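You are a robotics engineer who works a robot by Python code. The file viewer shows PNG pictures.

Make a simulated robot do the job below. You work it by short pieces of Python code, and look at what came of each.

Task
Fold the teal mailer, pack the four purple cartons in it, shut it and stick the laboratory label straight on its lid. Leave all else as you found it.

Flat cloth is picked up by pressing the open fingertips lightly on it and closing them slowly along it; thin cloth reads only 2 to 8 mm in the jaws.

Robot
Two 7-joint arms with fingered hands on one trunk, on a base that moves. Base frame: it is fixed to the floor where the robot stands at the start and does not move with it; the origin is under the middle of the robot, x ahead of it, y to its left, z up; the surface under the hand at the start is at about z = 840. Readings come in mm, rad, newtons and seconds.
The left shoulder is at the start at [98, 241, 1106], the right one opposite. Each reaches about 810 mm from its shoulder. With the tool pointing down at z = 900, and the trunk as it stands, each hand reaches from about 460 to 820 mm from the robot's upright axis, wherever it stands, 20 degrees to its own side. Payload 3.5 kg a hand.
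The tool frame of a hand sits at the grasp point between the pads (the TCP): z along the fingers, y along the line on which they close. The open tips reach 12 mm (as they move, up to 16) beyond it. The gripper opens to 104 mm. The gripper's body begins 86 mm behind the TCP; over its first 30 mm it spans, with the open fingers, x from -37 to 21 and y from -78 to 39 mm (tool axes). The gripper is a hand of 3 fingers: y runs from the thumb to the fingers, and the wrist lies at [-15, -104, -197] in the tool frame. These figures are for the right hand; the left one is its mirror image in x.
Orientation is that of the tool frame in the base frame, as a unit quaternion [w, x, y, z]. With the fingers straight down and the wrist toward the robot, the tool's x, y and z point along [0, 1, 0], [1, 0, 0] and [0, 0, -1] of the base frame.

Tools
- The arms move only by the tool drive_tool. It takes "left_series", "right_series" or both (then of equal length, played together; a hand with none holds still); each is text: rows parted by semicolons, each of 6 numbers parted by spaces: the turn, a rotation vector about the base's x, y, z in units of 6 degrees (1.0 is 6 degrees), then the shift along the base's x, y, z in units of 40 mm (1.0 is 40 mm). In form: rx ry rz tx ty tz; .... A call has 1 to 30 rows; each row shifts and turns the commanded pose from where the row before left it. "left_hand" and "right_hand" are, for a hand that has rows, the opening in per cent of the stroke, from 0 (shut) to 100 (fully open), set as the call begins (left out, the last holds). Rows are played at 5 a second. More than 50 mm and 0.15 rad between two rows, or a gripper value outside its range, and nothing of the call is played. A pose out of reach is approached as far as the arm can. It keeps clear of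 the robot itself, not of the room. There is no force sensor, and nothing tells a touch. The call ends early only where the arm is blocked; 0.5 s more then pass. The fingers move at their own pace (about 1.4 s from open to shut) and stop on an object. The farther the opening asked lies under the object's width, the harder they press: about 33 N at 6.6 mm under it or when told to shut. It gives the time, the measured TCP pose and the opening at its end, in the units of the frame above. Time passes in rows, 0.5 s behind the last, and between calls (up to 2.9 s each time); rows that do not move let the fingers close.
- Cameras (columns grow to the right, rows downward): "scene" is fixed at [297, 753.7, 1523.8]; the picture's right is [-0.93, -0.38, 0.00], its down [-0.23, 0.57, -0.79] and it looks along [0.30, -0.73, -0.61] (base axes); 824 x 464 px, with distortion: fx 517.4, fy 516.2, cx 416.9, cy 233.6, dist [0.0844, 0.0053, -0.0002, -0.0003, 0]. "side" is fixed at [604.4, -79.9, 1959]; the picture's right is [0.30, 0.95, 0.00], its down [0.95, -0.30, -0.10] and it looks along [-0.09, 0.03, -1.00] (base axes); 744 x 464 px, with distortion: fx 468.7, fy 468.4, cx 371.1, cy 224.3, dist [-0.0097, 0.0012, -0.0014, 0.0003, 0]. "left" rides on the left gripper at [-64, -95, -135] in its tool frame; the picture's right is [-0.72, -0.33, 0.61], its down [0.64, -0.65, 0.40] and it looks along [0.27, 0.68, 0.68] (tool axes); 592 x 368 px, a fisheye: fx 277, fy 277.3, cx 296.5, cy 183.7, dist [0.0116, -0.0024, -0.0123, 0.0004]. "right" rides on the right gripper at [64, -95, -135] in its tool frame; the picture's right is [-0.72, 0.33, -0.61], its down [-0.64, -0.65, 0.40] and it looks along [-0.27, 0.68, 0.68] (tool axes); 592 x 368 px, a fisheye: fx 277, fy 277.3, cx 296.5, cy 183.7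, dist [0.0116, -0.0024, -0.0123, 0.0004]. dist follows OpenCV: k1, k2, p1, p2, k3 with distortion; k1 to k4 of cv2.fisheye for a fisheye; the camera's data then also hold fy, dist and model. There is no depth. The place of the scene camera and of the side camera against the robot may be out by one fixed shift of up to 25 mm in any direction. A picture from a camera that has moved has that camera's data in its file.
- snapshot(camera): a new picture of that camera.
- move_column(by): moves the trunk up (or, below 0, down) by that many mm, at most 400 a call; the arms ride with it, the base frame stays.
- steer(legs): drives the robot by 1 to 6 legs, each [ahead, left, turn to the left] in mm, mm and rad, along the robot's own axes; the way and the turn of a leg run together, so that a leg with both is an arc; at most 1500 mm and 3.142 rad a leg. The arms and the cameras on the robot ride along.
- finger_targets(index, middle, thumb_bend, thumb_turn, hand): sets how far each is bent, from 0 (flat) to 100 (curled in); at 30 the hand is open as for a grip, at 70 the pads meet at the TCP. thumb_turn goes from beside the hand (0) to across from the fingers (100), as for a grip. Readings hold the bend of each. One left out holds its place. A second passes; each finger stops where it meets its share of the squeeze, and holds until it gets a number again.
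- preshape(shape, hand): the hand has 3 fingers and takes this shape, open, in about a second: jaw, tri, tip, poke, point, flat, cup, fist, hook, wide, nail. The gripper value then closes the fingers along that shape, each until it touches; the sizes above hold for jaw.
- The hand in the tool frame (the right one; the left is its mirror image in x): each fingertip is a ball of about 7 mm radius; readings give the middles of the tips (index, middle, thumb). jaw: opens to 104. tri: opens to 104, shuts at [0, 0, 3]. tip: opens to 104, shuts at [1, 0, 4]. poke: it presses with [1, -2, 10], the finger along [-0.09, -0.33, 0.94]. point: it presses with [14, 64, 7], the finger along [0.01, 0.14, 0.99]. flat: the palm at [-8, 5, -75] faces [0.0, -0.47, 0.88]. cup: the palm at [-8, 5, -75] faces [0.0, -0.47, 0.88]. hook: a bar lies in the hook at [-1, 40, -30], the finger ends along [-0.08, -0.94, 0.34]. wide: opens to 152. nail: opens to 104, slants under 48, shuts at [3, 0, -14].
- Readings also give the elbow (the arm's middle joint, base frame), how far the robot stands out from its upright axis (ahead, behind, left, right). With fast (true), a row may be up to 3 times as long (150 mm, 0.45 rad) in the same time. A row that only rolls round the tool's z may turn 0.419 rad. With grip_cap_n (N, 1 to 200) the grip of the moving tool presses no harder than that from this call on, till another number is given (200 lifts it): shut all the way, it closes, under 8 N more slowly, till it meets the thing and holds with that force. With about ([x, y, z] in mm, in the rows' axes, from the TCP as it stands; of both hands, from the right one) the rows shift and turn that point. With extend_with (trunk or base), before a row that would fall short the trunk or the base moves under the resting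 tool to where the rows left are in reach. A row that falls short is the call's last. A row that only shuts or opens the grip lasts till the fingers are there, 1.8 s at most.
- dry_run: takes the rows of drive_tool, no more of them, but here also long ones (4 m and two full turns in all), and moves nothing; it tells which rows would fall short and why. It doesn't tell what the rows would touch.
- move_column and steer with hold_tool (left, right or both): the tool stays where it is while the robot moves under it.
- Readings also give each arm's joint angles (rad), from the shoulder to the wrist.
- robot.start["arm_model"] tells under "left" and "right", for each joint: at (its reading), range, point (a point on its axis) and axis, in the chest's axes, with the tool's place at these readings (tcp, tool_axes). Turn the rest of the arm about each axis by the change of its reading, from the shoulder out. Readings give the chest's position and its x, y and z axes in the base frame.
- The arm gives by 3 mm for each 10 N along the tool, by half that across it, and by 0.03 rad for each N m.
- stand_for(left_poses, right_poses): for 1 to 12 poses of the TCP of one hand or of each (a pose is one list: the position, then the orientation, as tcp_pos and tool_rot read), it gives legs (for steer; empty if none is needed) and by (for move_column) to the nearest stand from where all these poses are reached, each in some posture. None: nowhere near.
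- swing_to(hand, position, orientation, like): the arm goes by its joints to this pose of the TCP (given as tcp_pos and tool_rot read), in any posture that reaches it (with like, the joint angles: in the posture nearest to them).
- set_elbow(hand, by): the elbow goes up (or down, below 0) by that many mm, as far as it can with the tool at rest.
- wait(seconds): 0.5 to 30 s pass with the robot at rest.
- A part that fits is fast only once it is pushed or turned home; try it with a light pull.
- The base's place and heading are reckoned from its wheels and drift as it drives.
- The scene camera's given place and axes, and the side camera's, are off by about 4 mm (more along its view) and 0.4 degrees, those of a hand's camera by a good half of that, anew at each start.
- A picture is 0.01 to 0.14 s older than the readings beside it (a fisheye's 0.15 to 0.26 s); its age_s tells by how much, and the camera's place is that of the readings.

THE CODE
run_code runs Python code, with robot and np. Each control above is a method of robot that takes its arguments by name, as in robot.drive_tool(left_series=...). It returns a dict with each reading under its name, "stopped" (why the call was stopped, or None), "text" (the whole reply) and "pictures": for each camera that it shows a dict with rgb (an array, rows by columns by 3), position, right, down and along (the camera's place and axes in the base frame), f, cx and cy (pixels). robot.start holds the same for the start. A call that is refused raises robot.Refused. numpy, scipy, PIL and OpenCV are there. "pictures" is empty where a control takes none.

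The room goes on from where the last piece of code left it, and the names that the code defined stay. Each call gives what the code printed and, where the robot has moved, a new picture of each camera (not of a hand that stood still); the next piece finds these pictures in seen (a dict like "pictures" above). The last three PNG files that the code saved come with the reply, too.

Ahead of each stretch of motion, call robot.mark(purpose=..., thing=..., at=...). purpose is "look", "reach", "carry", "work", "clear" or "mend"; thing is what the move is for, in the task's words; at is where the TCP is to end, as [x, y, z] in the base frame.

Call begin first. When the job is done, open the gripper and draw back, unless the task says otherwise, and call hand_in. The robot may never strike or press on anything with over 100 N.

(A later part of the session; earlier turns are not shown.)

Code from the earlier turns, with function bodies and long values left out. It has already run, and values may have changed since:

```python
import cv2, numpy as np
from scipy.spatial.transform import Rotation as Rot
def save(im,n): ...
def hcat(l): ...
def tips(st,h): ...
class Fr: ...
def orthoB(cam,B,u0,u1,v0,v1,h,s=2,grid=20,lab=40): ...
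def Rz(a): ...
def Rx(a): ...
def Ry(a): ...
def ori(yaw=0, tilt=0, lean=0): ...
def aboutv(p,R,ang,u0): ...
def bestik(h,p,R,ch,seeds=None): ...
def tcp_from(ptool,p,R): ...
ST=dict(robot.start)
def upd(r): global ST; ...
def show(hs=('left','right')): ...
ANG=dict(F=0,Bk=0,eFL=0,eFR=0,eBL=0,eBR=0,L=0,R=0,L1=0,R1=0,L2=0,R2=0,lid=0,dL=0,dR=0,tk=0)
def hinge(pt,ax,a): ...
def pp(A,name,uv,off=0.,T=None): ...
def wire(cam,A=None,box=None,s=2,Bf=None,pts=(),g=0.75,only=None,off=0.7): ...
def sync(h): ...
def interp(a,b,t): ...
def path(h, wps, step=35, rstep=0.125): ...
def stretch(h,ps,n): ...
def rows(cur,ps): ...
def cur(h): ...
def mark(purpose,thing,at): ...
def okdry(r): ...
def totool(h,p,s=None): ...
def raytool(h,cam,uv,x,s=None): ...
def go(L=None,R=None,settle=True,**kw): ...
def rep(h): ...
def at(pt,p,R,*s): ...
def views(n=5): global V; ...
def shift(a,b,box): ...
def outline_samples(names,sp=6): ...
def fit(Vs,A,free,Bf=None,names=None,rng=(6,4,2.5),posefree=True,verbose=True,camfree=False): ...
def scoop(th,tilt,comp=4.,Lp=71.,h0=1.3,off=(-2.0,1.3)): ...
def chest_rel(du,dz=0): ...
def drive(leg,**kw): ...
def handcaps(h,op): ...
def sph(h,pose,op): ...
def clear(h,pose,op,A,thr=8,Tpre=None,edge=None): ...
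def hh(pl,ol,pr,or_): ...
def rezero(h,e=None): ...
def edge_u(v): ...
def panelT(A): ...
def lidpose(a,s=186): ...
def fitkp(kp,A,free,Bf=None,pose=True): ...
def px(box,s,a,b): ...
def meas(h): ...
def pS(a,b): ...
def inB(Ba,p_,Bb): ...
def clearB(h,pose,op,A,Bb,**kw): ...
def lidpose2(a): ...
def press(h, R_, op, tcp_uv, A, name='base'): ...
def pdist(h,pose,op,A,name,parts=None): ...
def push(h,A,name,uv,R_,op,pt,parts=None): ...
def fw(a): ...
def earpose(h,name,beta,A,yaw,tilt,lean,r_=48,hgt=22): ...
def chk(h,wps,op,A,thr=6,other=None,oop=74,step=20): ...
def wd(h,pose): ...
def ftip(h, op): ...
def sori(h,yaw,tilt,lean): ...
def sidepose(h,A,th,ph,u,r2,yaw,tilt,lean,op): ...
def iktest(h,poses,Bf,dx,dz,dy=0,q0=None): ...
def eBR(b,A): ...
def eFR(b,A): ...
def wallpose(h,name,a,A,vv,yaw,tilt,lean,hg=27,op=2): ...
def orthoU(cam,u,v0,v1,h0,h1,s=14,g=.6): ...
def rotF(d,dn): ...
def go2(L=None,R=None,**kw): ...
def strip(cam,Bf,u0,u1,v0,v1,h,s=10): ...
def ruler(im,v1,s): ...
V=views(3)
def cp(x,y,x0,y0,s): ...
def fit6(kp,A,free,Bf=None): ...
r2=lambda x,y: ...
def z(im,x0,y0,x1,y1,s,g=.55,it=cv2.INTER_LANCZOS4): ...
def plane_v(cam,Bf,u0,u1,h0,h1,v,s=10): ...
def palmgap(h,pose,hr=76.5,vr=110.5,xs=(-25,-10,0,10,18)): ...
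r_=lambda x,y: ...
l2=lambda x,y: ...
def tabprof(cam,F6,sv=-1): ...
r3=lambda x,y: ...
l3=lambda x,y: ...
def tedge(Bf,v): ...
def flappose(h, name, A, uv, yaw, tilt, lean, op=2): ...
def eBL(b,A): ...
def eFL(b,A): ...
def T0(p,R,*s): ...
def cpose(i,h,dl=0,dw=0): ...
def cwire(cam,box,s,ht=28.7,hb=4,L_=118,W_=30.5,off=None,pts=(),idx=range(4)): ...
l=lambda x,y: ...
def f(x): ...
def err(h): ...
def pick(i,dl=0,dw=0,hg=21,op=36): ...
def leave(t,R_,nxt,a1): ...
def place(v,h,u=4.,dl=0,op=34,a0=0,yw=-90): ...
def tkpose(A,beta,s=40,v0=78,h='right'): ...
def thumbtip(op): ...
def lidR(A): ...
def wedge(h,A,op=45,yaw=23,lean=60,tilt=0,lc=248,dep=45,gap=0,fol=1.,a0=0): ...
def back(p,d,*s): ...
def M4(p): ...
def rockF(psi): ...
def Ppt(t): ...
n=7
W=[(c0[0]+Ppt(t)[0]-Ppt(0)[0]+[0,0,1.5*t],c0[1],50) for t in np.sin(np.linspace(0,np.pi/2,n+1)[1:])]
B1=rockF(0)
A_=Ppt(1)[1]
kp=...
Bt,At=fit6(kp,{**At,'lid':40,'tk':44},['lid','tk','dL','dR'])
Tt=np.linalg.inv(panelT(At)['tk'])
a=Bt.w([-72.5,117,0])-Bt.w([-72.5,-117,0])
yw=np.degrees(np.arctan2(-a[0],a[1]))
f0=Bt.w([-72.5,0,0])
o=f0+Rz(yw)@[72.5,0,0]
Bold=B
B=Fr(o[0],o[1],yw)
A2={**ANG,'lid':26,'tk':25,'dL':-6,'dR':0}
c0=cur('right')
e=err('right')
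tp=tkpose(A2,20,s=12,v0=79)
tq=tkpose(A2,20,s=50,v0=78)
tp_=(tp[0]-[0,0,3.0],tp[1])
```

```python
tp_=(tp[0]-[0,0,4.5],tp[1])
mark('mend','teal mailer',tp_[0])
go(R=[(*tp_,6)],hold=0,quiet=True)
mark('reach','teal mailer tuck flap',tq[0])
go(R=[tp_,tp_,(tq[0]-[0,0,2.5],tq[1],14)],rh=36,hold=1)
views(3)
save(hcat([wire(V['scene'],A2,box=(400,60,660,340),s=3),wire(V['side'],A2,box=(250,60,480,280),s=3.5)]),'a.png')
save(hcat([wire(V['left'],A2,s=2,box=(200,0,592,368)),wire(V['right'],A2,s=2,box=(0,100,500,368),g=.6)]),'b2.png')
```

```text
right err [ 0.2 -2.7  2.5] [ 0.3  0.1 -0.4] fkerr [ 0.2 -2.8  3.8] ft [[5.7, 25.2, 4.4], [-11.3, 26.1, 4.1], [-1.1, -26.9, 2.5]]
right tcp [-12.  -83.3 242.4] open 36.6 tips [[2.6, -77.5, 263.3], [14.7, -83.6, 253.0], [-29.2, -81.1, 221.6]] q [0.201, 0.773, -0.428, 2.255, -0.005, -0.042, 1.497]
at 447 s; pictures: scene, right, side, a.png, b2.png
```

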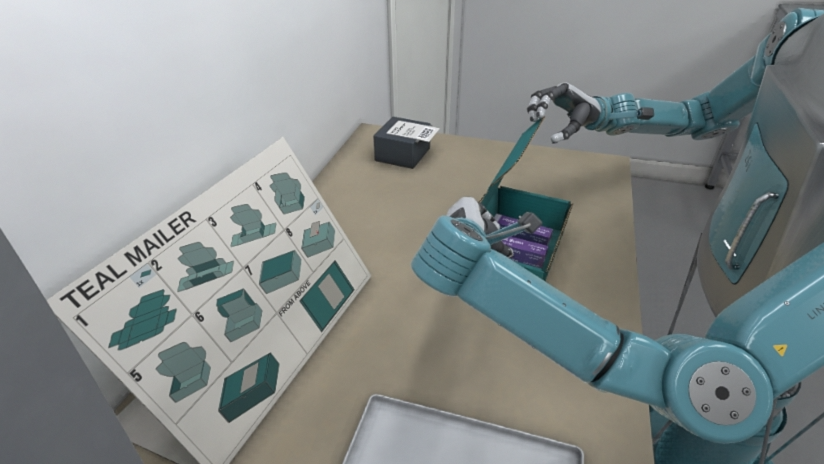

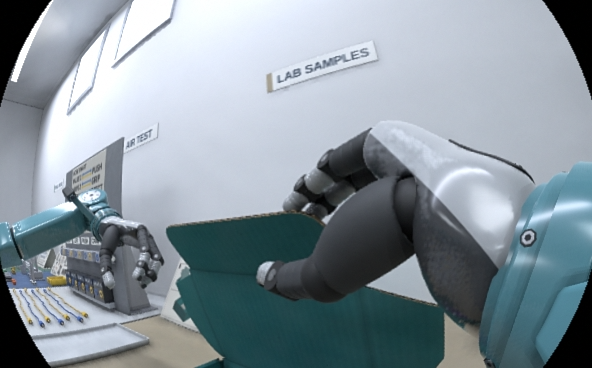

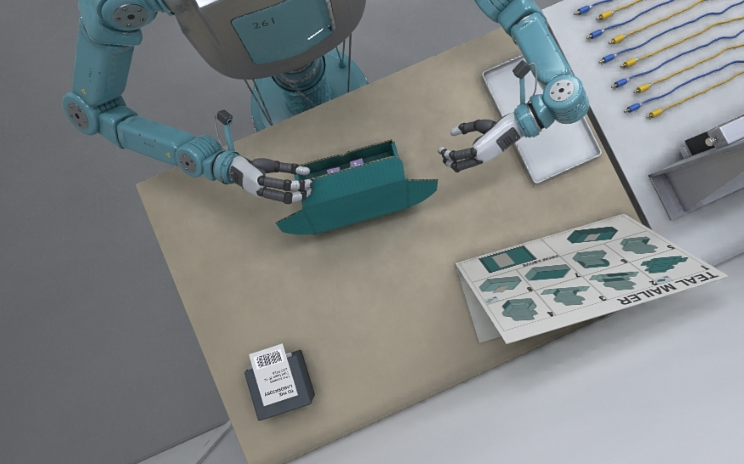

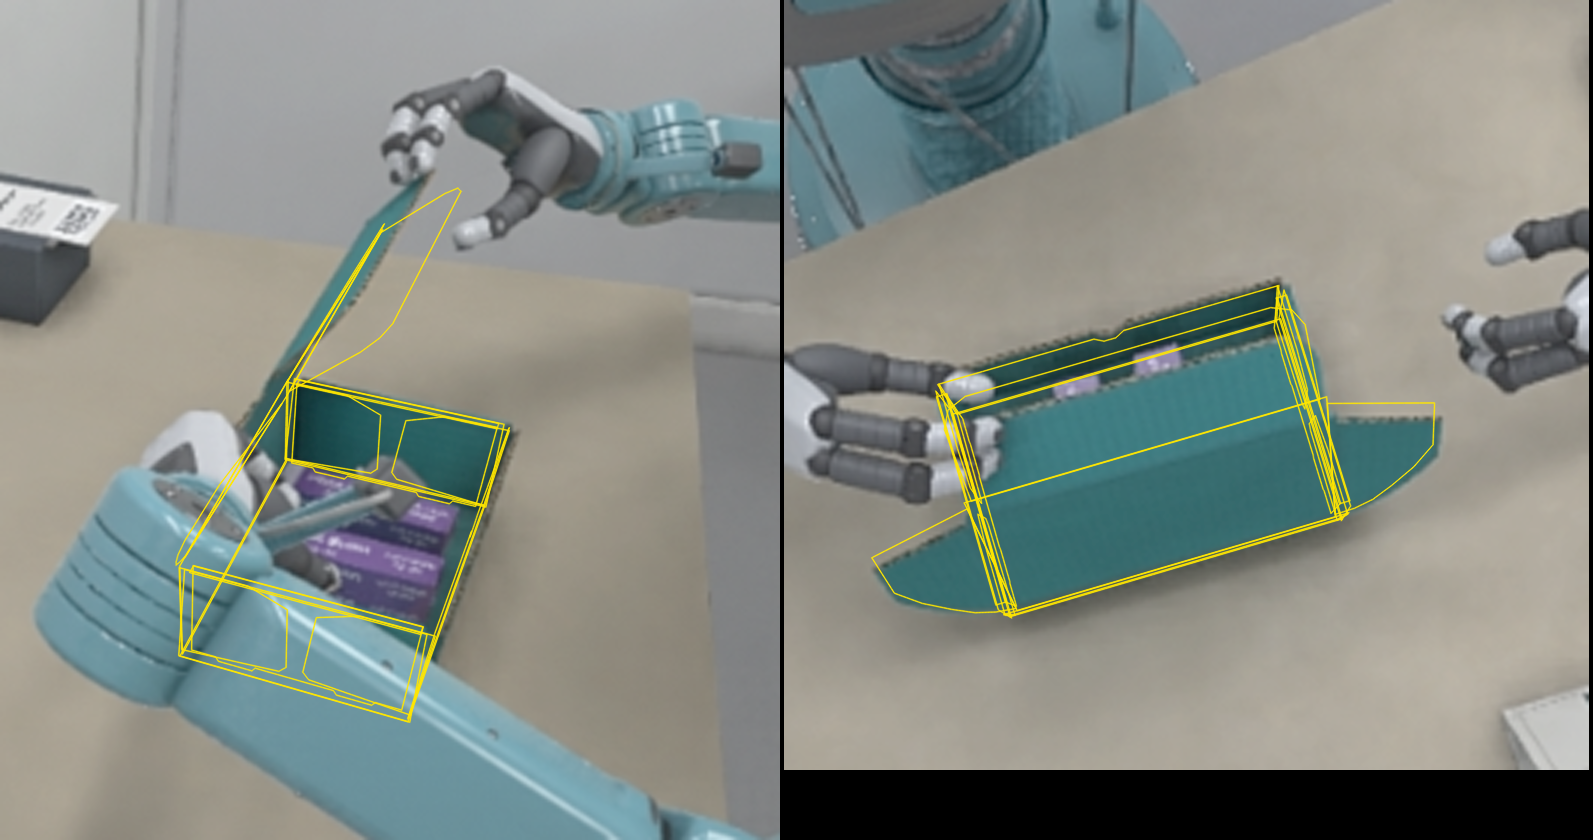

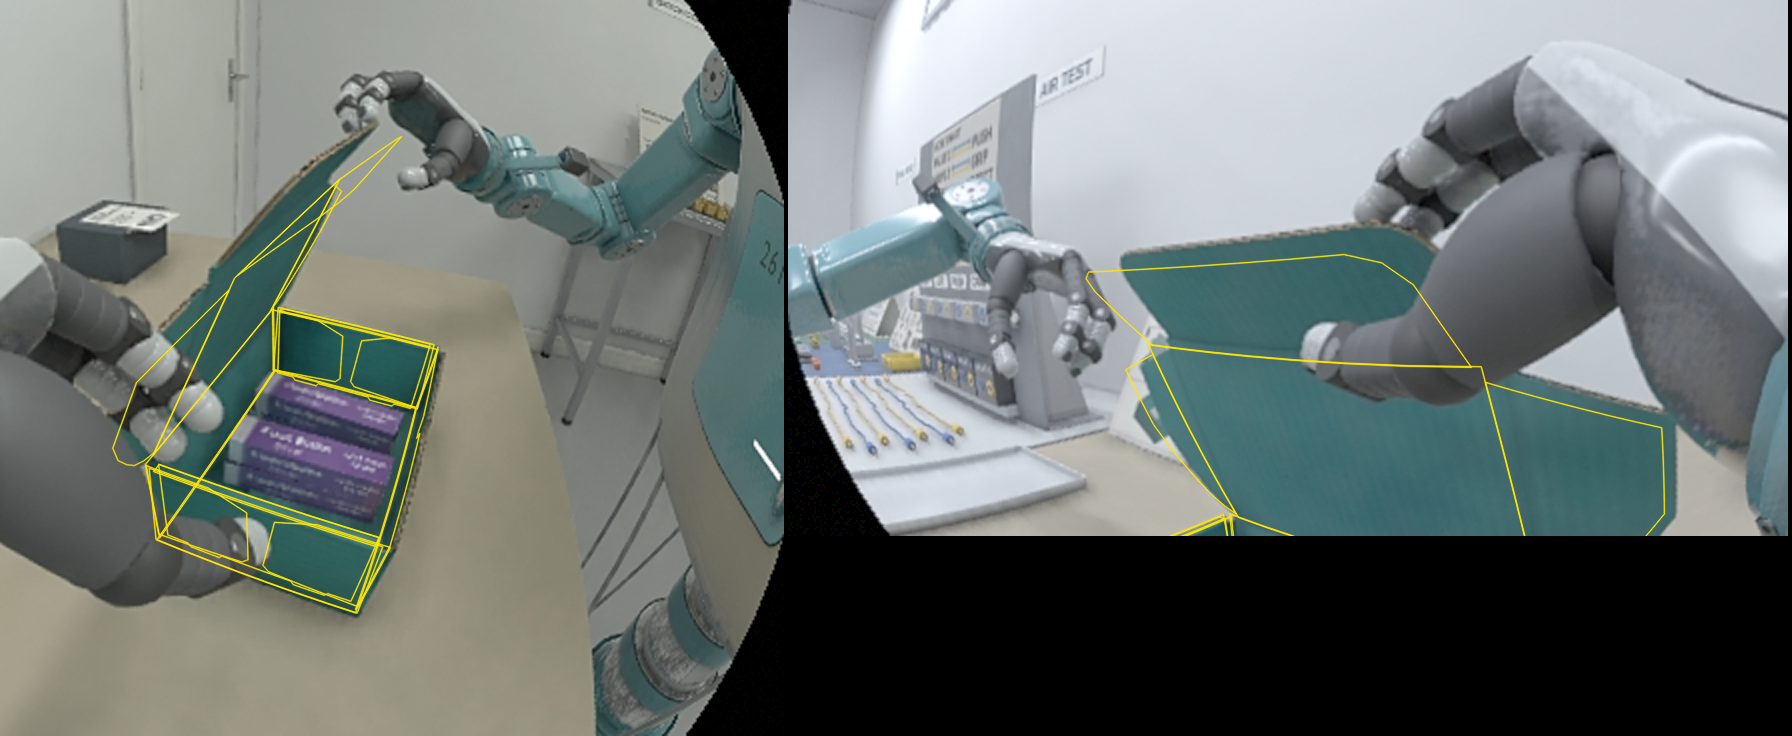

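```python
A3={**A2,'lid':22,'tk':13}
Bn,A3=fit({c:V[c] for c in('scene','side','left','right')},A3,['lid','tk','dL','dR','F'],rng=(5,3,2))
save(hcat([wire(V['scene'],A3,box=(400,60,660,340),s=3,Bf=Bn),wire(V['side'],A3,box=(250,60,480,280),s=3.5,Bf=Bn)]),'a.png')
save(hcat([wire(V['left'],A3,s=2,box=(200,0,592,368),Bf=Bn),wire(V['right'],A3,s=2,box=(0,100,500,368),g=.6,Bf=Bn)]),'b2.png')
Tt=np.linalg.inv(panelT(A3)['tk']);print([(Tt@[*Bn.l(p),1])[:3].round(1) for p in tips(ST,'right')])
o1=orthoB(V['left'],Bn,-90,90,-70,70,50,5);o2=orthoB(V['scene'],Bn,-90,90,-70,70,50,5);o3=orthoB(V['side'],Bn,-90,90,-70,70,50,5)
save(hcat([o1,o2,o3]),'c.png')
```

```text
shift [-2.2  0.7] dyaw -0.81 {'lid': 21.5, 'tk': 18.7, 'dL': -7.1, 'dR': -4.9, 'F': 88.0} {'scene': (260, [1.6, -0.2, 0.9]), 'side': (198, [-0.1, 0.3, 0.1]), 'left': (264, [-3.3, 0.4, -0.1]), 'right': (15, [-0.4, -3.6, -2.7])} rms 1.11
[array([347.9, -78.1,  -4.8]), array([332.4, -84. ,  -8.7]), array([332.5, -82.2,  45.3])]
at 447 s; pictures: a.png, b2.png
```

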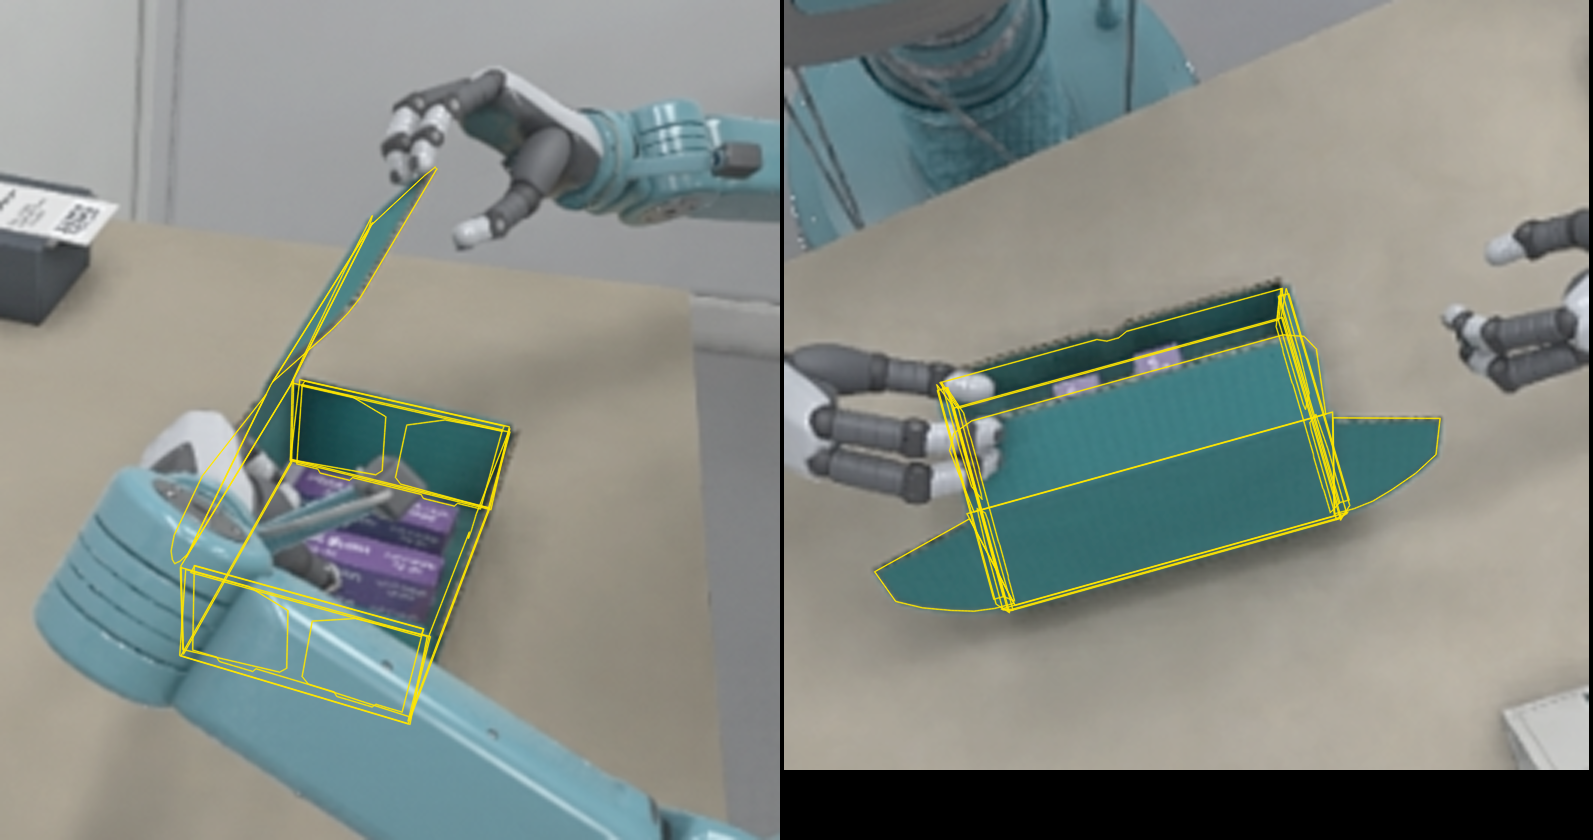

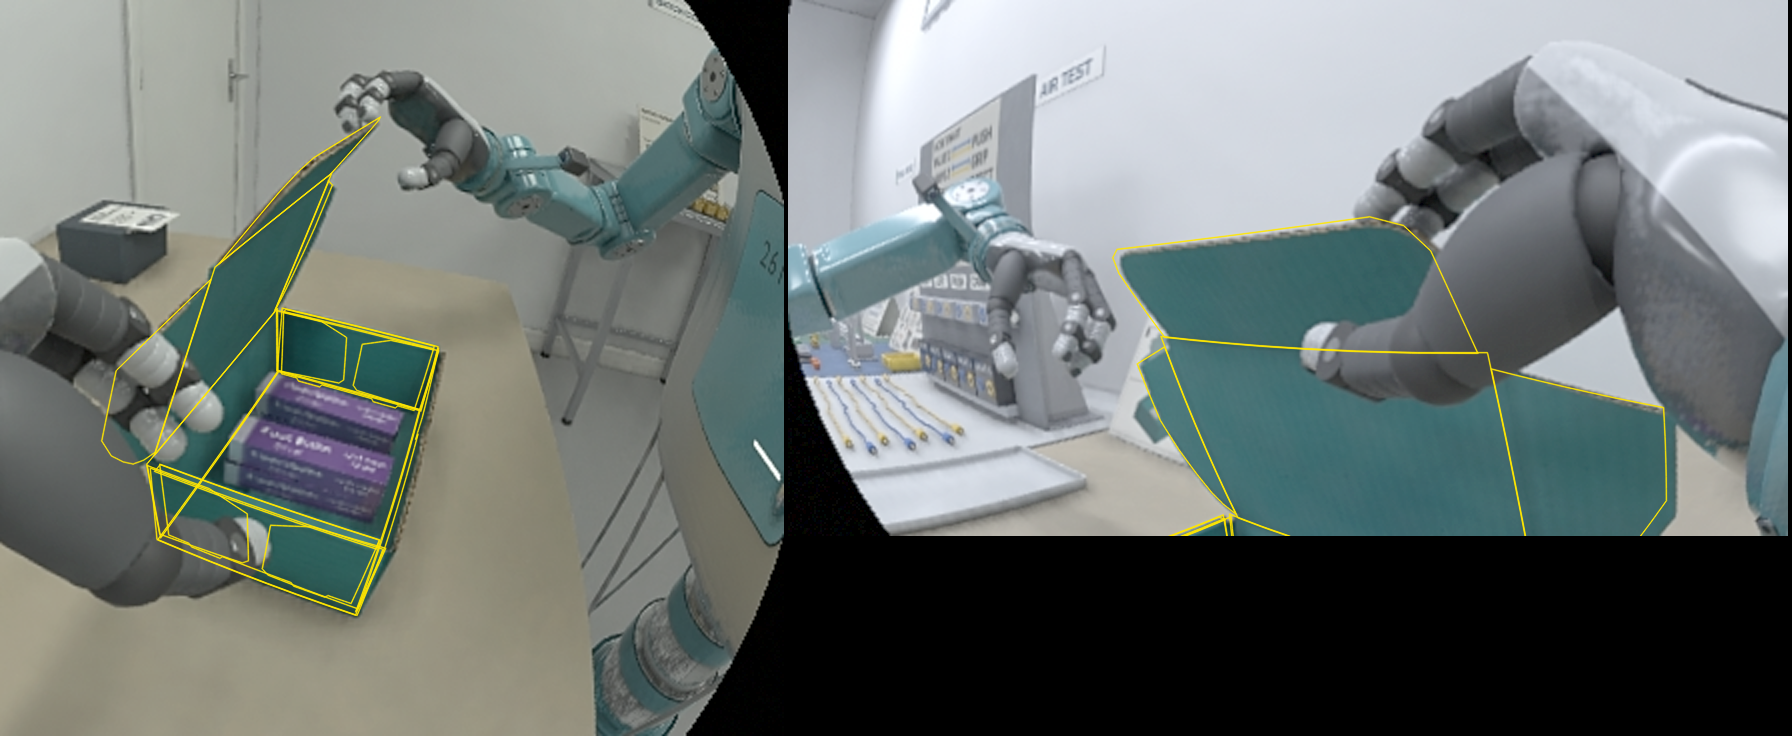

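```python
B=Fr(Bn.o[0]-.2,Bn.o[1]-.7,Bn.yaw);ANG={**A3,'F':85.5,'dR':-2}
save(hcat([orthoB(V[c],B,-90,90,-70,70,50,4) for c in('left','scene','side')]),'c.png')
for R_h in (ori(-90,15,28),ori(-90,15,-28),ori(-80,20,-30)):
    print(R_h[:,2].round(2))
```

```text
[ 0.45 -0.26 -0.85]
[-0.45 -0.26 -0.85]
[-0.4  -0.42 -0.81]
at 447 s; pictures: c.png
```

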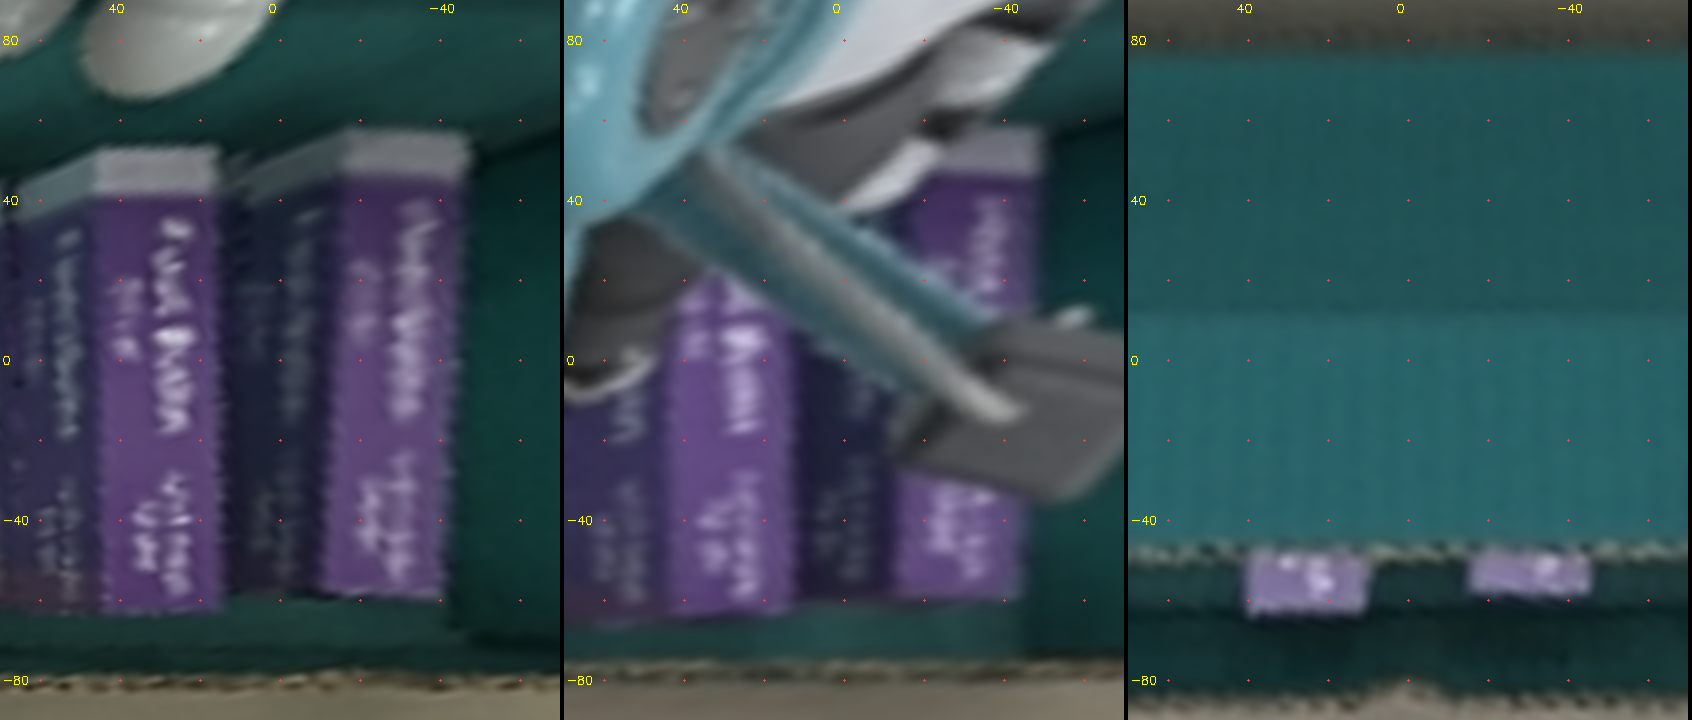

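```python
Rh=ori(-90,10,24)
def lowest(h,R,op=0):
    P_,r_,nm=sph(h,(np.zeros(3),R),op);k=(P_[:,2]-r_).argmin();return P_[k]-[0,0,r_[k]],nm[k]
lo,nm_=lowest('left',Rh);print(lo,nm_)
hold=np.array([-30,27.5,50.])-[0,0,lo[2]];hold[1]=27.5+1.5
print(hold)
WL=[(np.array([-45,120,150.]),interp(cur('left'),(hold,Rh),.6)[1],40),(hold+[-12,12,48],Rh,35),(hold+[-2,0,12],Rh,20)]
chk('left',WL+[(hold,Rh)],lambda t:34*(1-t),ANG,thr=15)
for th in (18,50,70,90,112):
    A_={**ANG,'tk':th,'lid':21.5-8*(th-18)/94};p=tkpose(A_,20,s=48)
    print(th,clear('left',(hold,Rh),0,A_,15),{k:v for k,v in clear('right',p,0,A_,15).items() if k!='tk'},hh((hold,Rh),0,p,0),wd('right',p))
print(wd('left',(hold,Rh)));r=go(L=WL+[(hold,Rh)],dry=True)
```

```text
[  1.56642611   7.44434158 -12.11825066] t
[-30.          29.          62.11825066]
chk 15 {}
18 {} {} ('palm', 't', 119.9) 294
50 {} {} ('palm', 't', 105.8) 343
70 {} {} ('palm', 't', 98.9) 388
90 {} {} ('palm', 't', 95.7) 437
112 {} {} ('m', 't', 93.5) 490
380
dry 15 rows: every row is in reach
left fingertips at the last pose, as now bent (base frame): [[391.0, -72.0, 901.0], [407.0, -72.0, 907.0], [402.0, -23.0, 896.0]]
at 447 s; pictures: scene, side
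```

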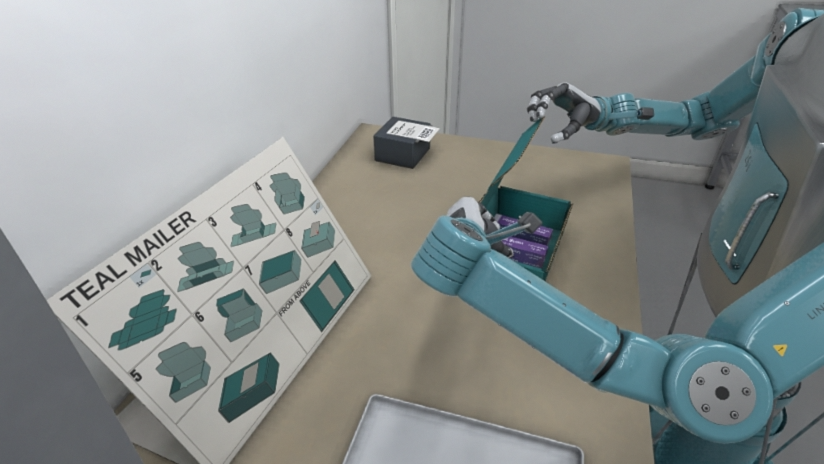

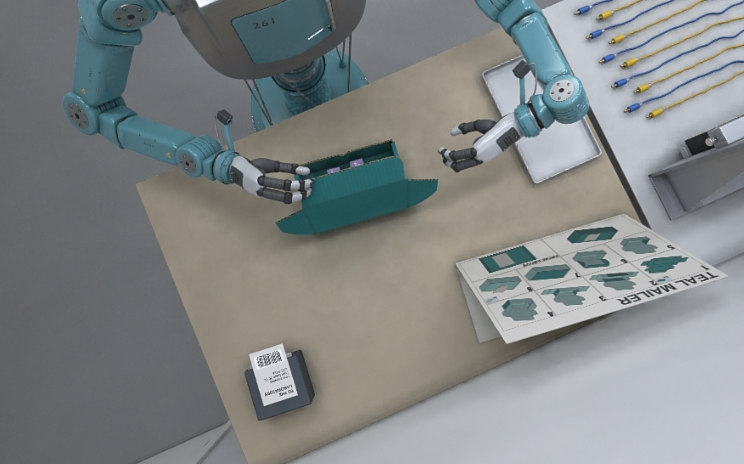

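```python
Rh=ori(-90,5,24);hold=np.array([-31,28.5,60.5])
WL=[(np.array([-45,120,150.]),interp(cur('left'),(hold,Rh),.6)[1],40),(hold+[-12,12,48],Rh,35),(hold+[-2,0,10],Rh,20),(hold-[0,0,8],Rh,6)]
mark('reach','teal mailer',hold)
go(L=WL,lh=0,hold=1,grip_cap_n=200)
tq=tkpose(ANG,20,s=47,v0=79);tq=(tq[0]-err('right')*.8,tq[1])
mark('reach','teal mailer tuck flap',tq[0])
go(R=[(*tq,12)],hold=0,quiet=True)
go(R=[tq,tq],rh=0,hold=0,grip_cap_n=200)
views(3)
save(hcat([wire(V['left'],s=1.6),wire(V['right'],s=1.6,g=.6,pts=tips(ST,'right'))]),'b2.png')
Tt=np.linalg.inv(panelT(ANG)['tk']);print([(Tt@[*B.l(p),1])[:3].round(1) for p in tips(ST,'right')])
```

```text
left err [ 0.9 -3.3  7.3] [-0.3 -0.  -0.1] fkerr [ 0.9 -3.9  7.3] ft [[-5.5, -1.1, 2.5], [10.8, 0.3, 3.3], [2.3, 0.9, -1.6]]
left tcp [-30.1  25.2  59.8] open 0.1 tips [[-34.0, 26.0, 55.2], [-18.9, 24.6, 61.2], [-28.7, 24.4, 62.3]] q [0.75, 0.478, -0.845, 1.936, 1.068, -1.145, -0.892]
right err [-0.3 -2.9  1.8] [ 0.2 -0.1 -0.5] fkerr [-0.4 -2.9  3.4] ft [[6.2, 4.8, 2.4], [-9.5, 4.8, 3.3], [1.1, -7.0, 1.9]]
right tcp [  8.3 -81.5 249.2] open 0.2 tips [[9.3, -77.1, 256.1], [18.1, -81.7, 243.8], [2.4, -79.2, 245.4]] q [0.333, 0.836, -0.496, 2.278, 0.134, -0.234, 1.595]
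[array([340. , -77.1,  -3.3]), array([325. , -81.7,  -3.3]), array([335.4, -79.2,   8.5])]
at 455 s; pictures: scene, right, left, side, b2.png
```

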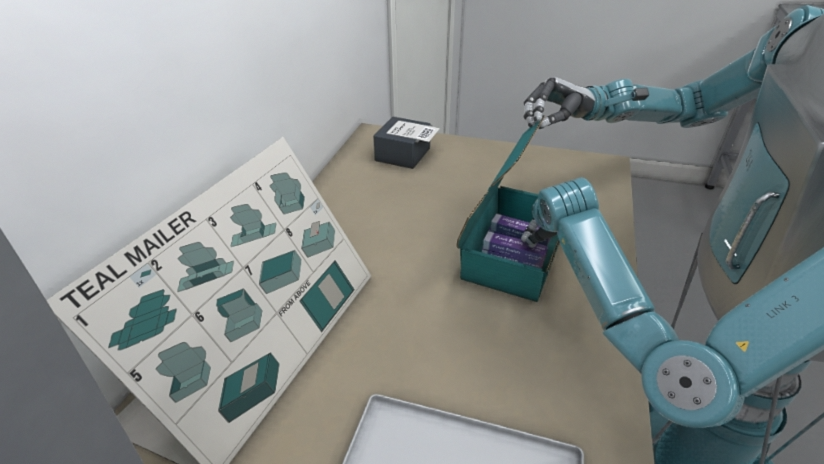

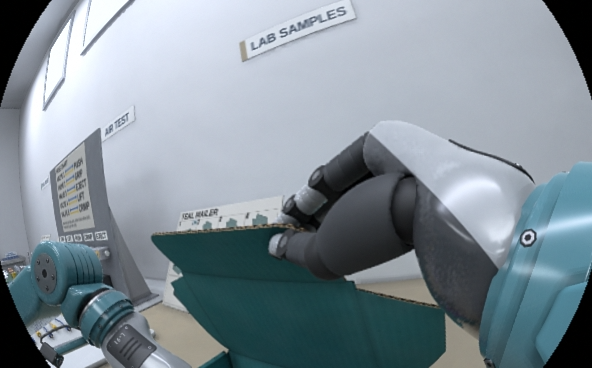

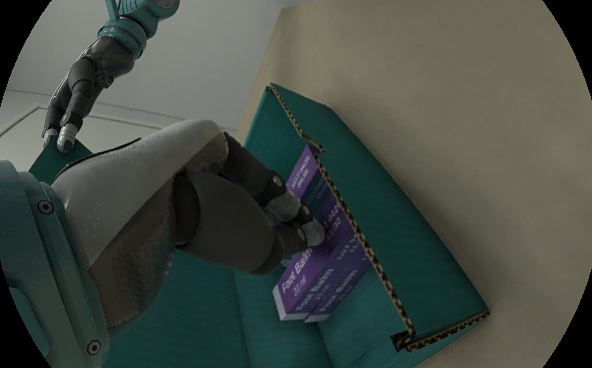

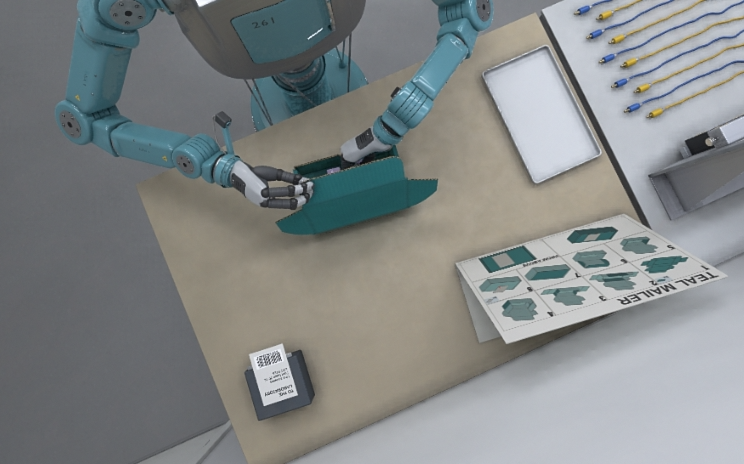

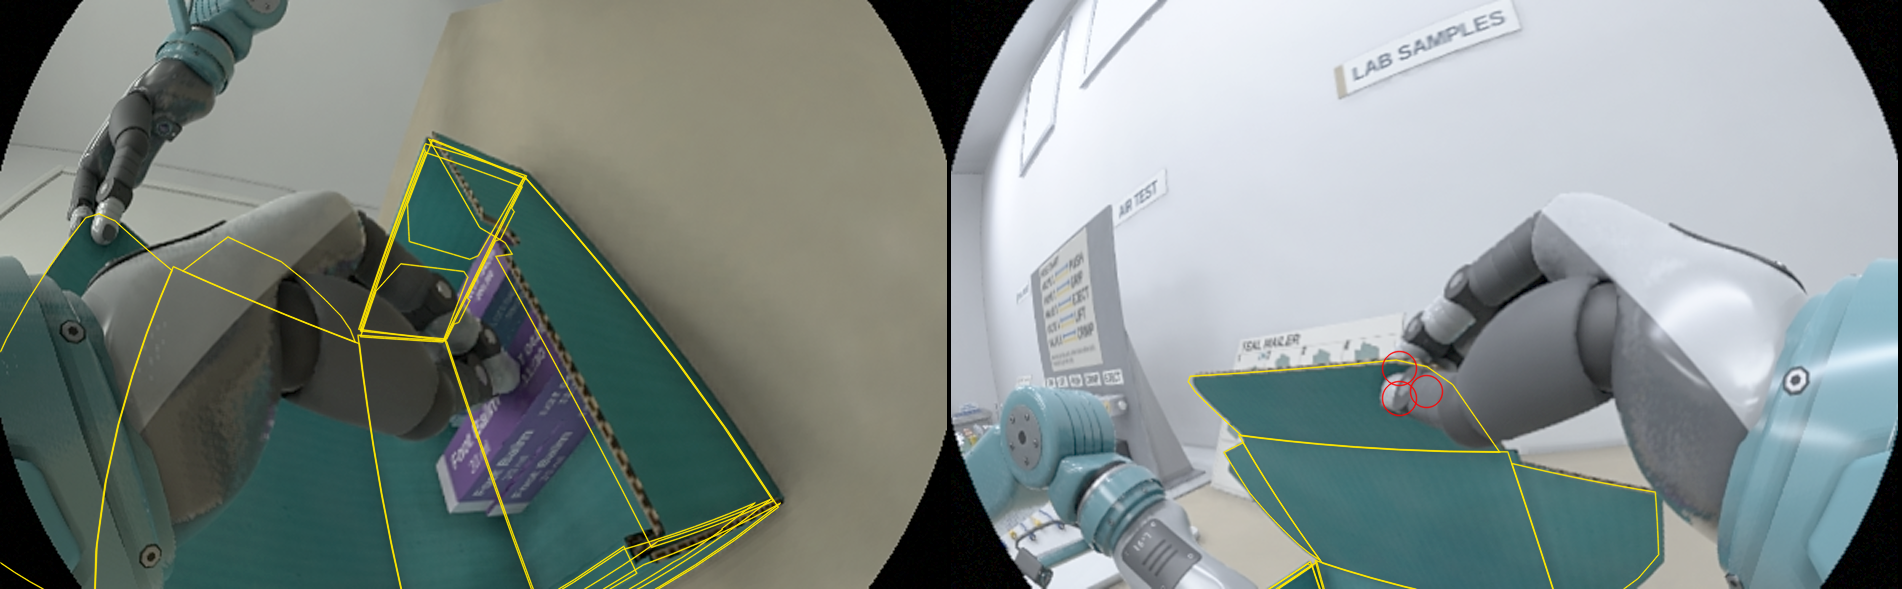

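```python
e=err('right');c0=cur('right');m=(meas('right')[0],c0[1])
G=np.linalg.inv(panelT(ANG)['tk'])@M4(m);th0=ANG['tk'];l0=ANG['lid']
def Atk(th): return {**ANG,'tk':th,'lid':l0-8*(th-th0)/92}
def Wtk(a,b,n):
    W=[]
    for th in np.linspace(a,b,n+1)[1:]:
        M=panelT(Atk(th))['tk']@G;W.append((M[:3,3]-e*[.5,.7,1],M[:3,:3],50))
    return W
r=go(R=Wtk(th0,110,14),dry=True);assert 'every row is in reach' in r['text']
mark('work','teal mailer tuck flap',Wtk(th0,110,1)[0][0])
go(R=Wtk(th0,66,8),hold=0)
views(3);A_=Atk(66)
save(hcat([wire(V['scene'],A_,box=(400,60,660,340),s=3),wire(V['side'],A_,box=(250,60,480,280),s=3.5)]),'a.png')
save(hcat([wire(V['left'],A_,s=1.6),wire(V['right'],A_,s=1.6,g=.6,pts=tips(ST,'right'))]),'b2.png')
```

```text
dry 14 rows: every row is in reach
right fingertips at the last pose, as now bent (base frame): [[430.0, -151.0, 1033.0], [445.0, -156.0, 1042.0], [439.0, -154.0, 1025.0]]
right err [-4.  -1.4  5.7] [ 0.7 -0.5  0.4] fkerr [-3.5 -1.1  6.4] ft [[5.7, 7.7, 3.8], [-13.2, 4.1, 4.1], [1.0, -5.4, 2.3]]
right tcp [ -5.5 -80.8 225.5] open 0.2 tips [[-8.1, -75.4, 233.9], [8.8, -81.4, 227.0], [-6.7, -78.3, 220.3]] q [0.18, 0.518, -0.342, 1.918, -0.262, 0.599, 1.185]
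at 457 s; pictures: scene, right, side, a.png, b2.png
```

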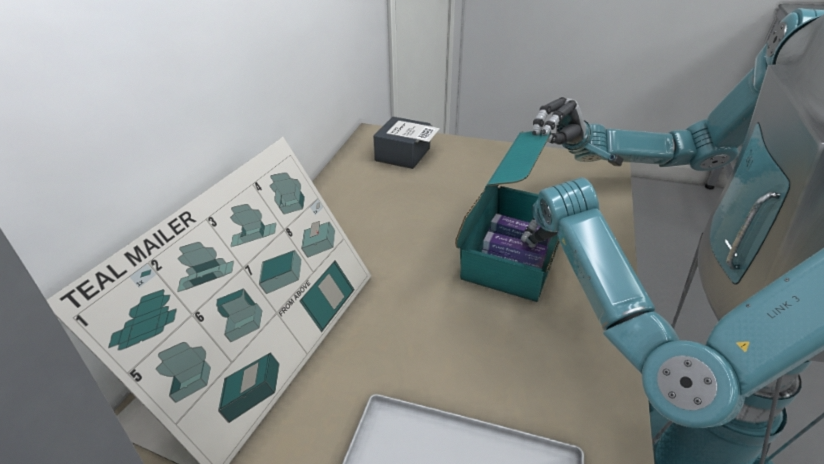

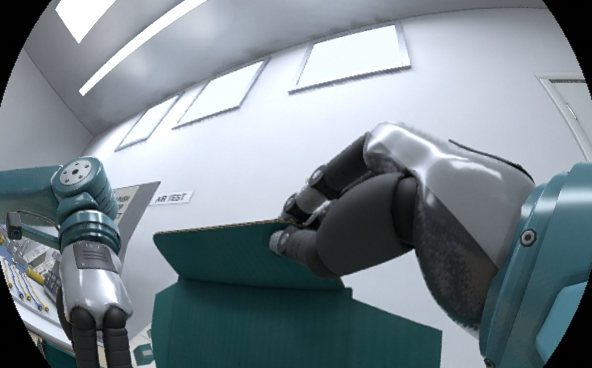

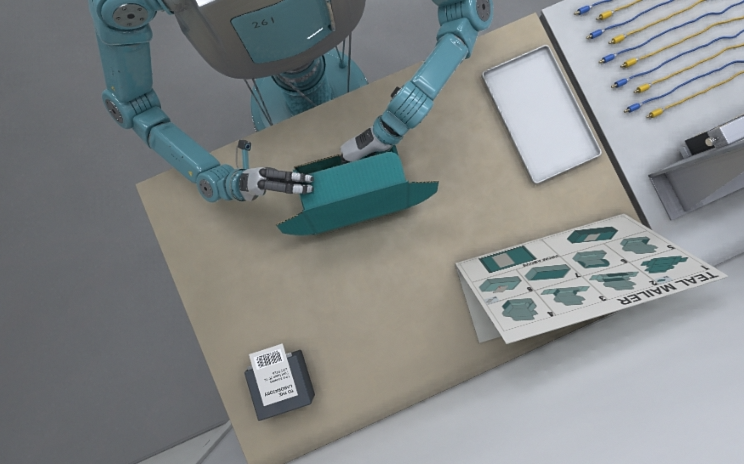

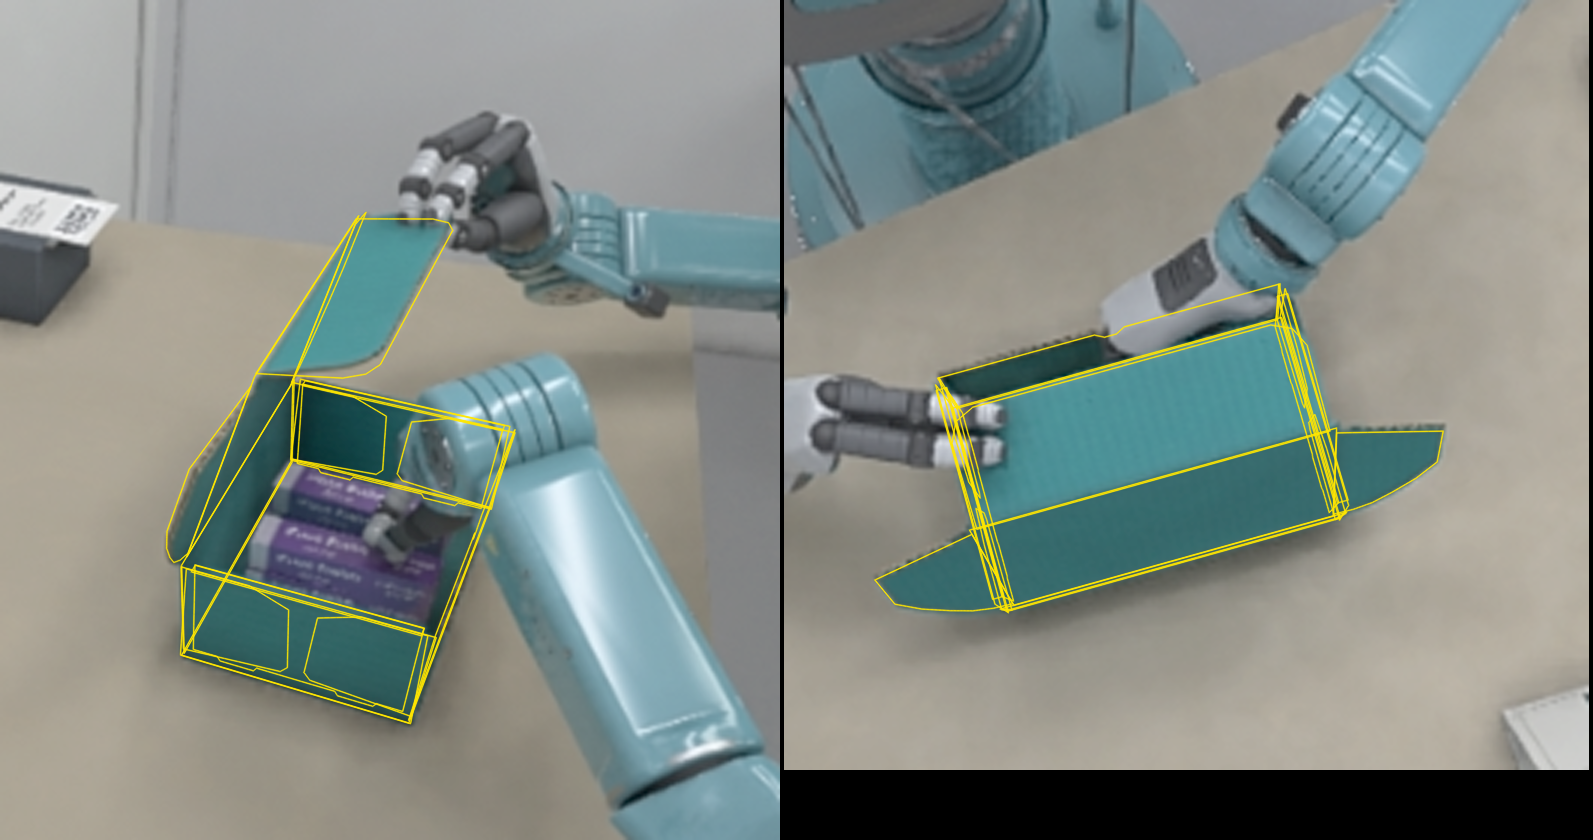

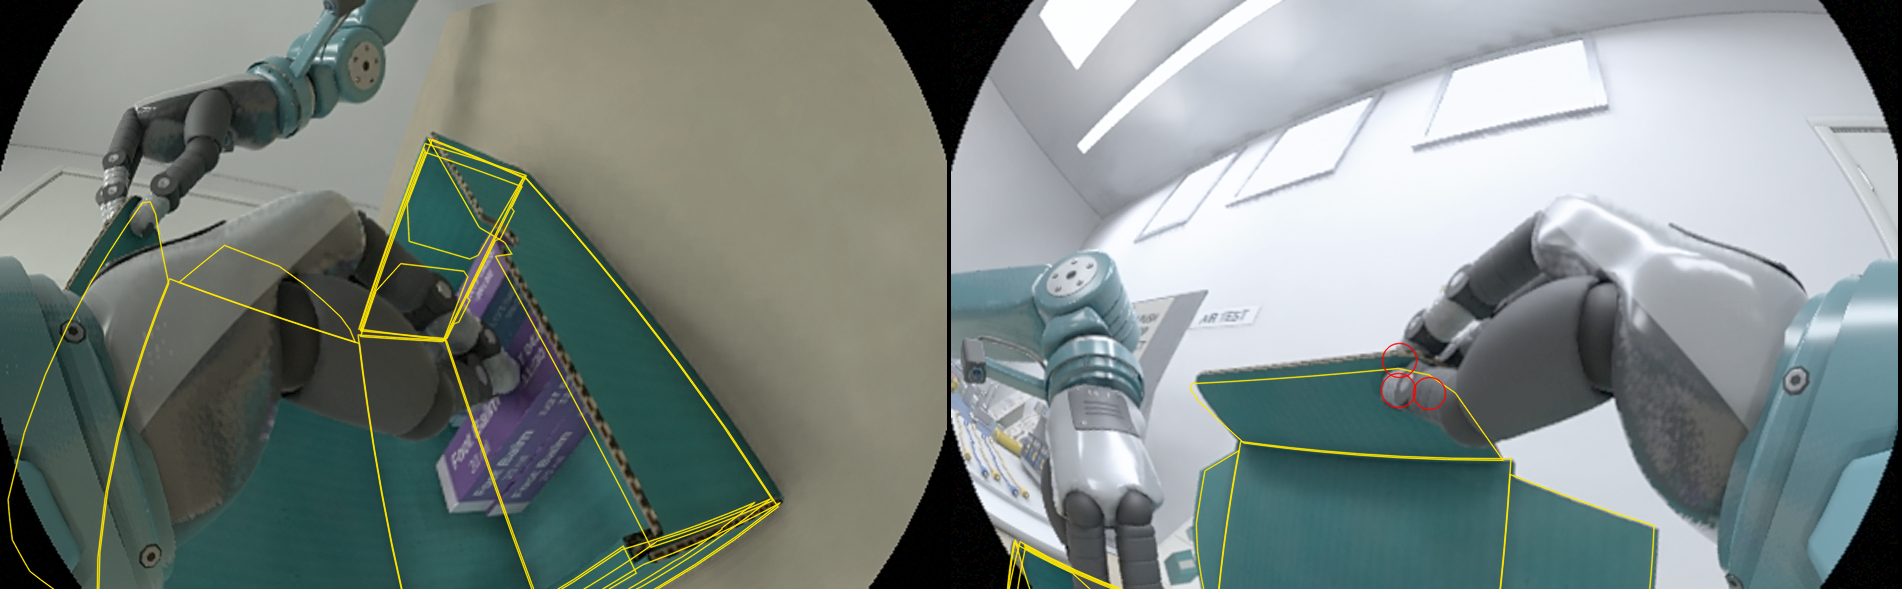

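```python
go(R=Wtk(66,116,8),hold=2)
views(3);A_=Atk(110)
save(hcat([wire(V['scene'],A_,box=(400,60,660,340),s=3),wire(V['side'],A_,box=(250,60,480,280),s=3.5)]),'a.png')
save(hcat([wire(V['left'],A_,s=1.6),wire(V['right'],A_,s=1.6,g=.6,pts=tips(ST,'right'))]),'b2.png')
```

```text
right err [-0.4 -2.5  5.9] [ 0.5 -0.2  0.7] fkerr [-0.7 -1.4  5.2] ft [[6.0, 5.4, 4.3], [-12.3, 5.7, 4.6], [0.4, -4.2, 2.4]]
right tcp [ 16.  -81.9 190.4] open 0.2 tips [[9.4, -75.9, 192.5], [23.6, -81.8, 202.6], [18.7, -79.4, 187.2]] q [0.494, 0.33, -0.34, 1.264, -0.424, 1.457, 0.641]
at 459 s; pictures: scene, right, side, a.png, b2.png
```

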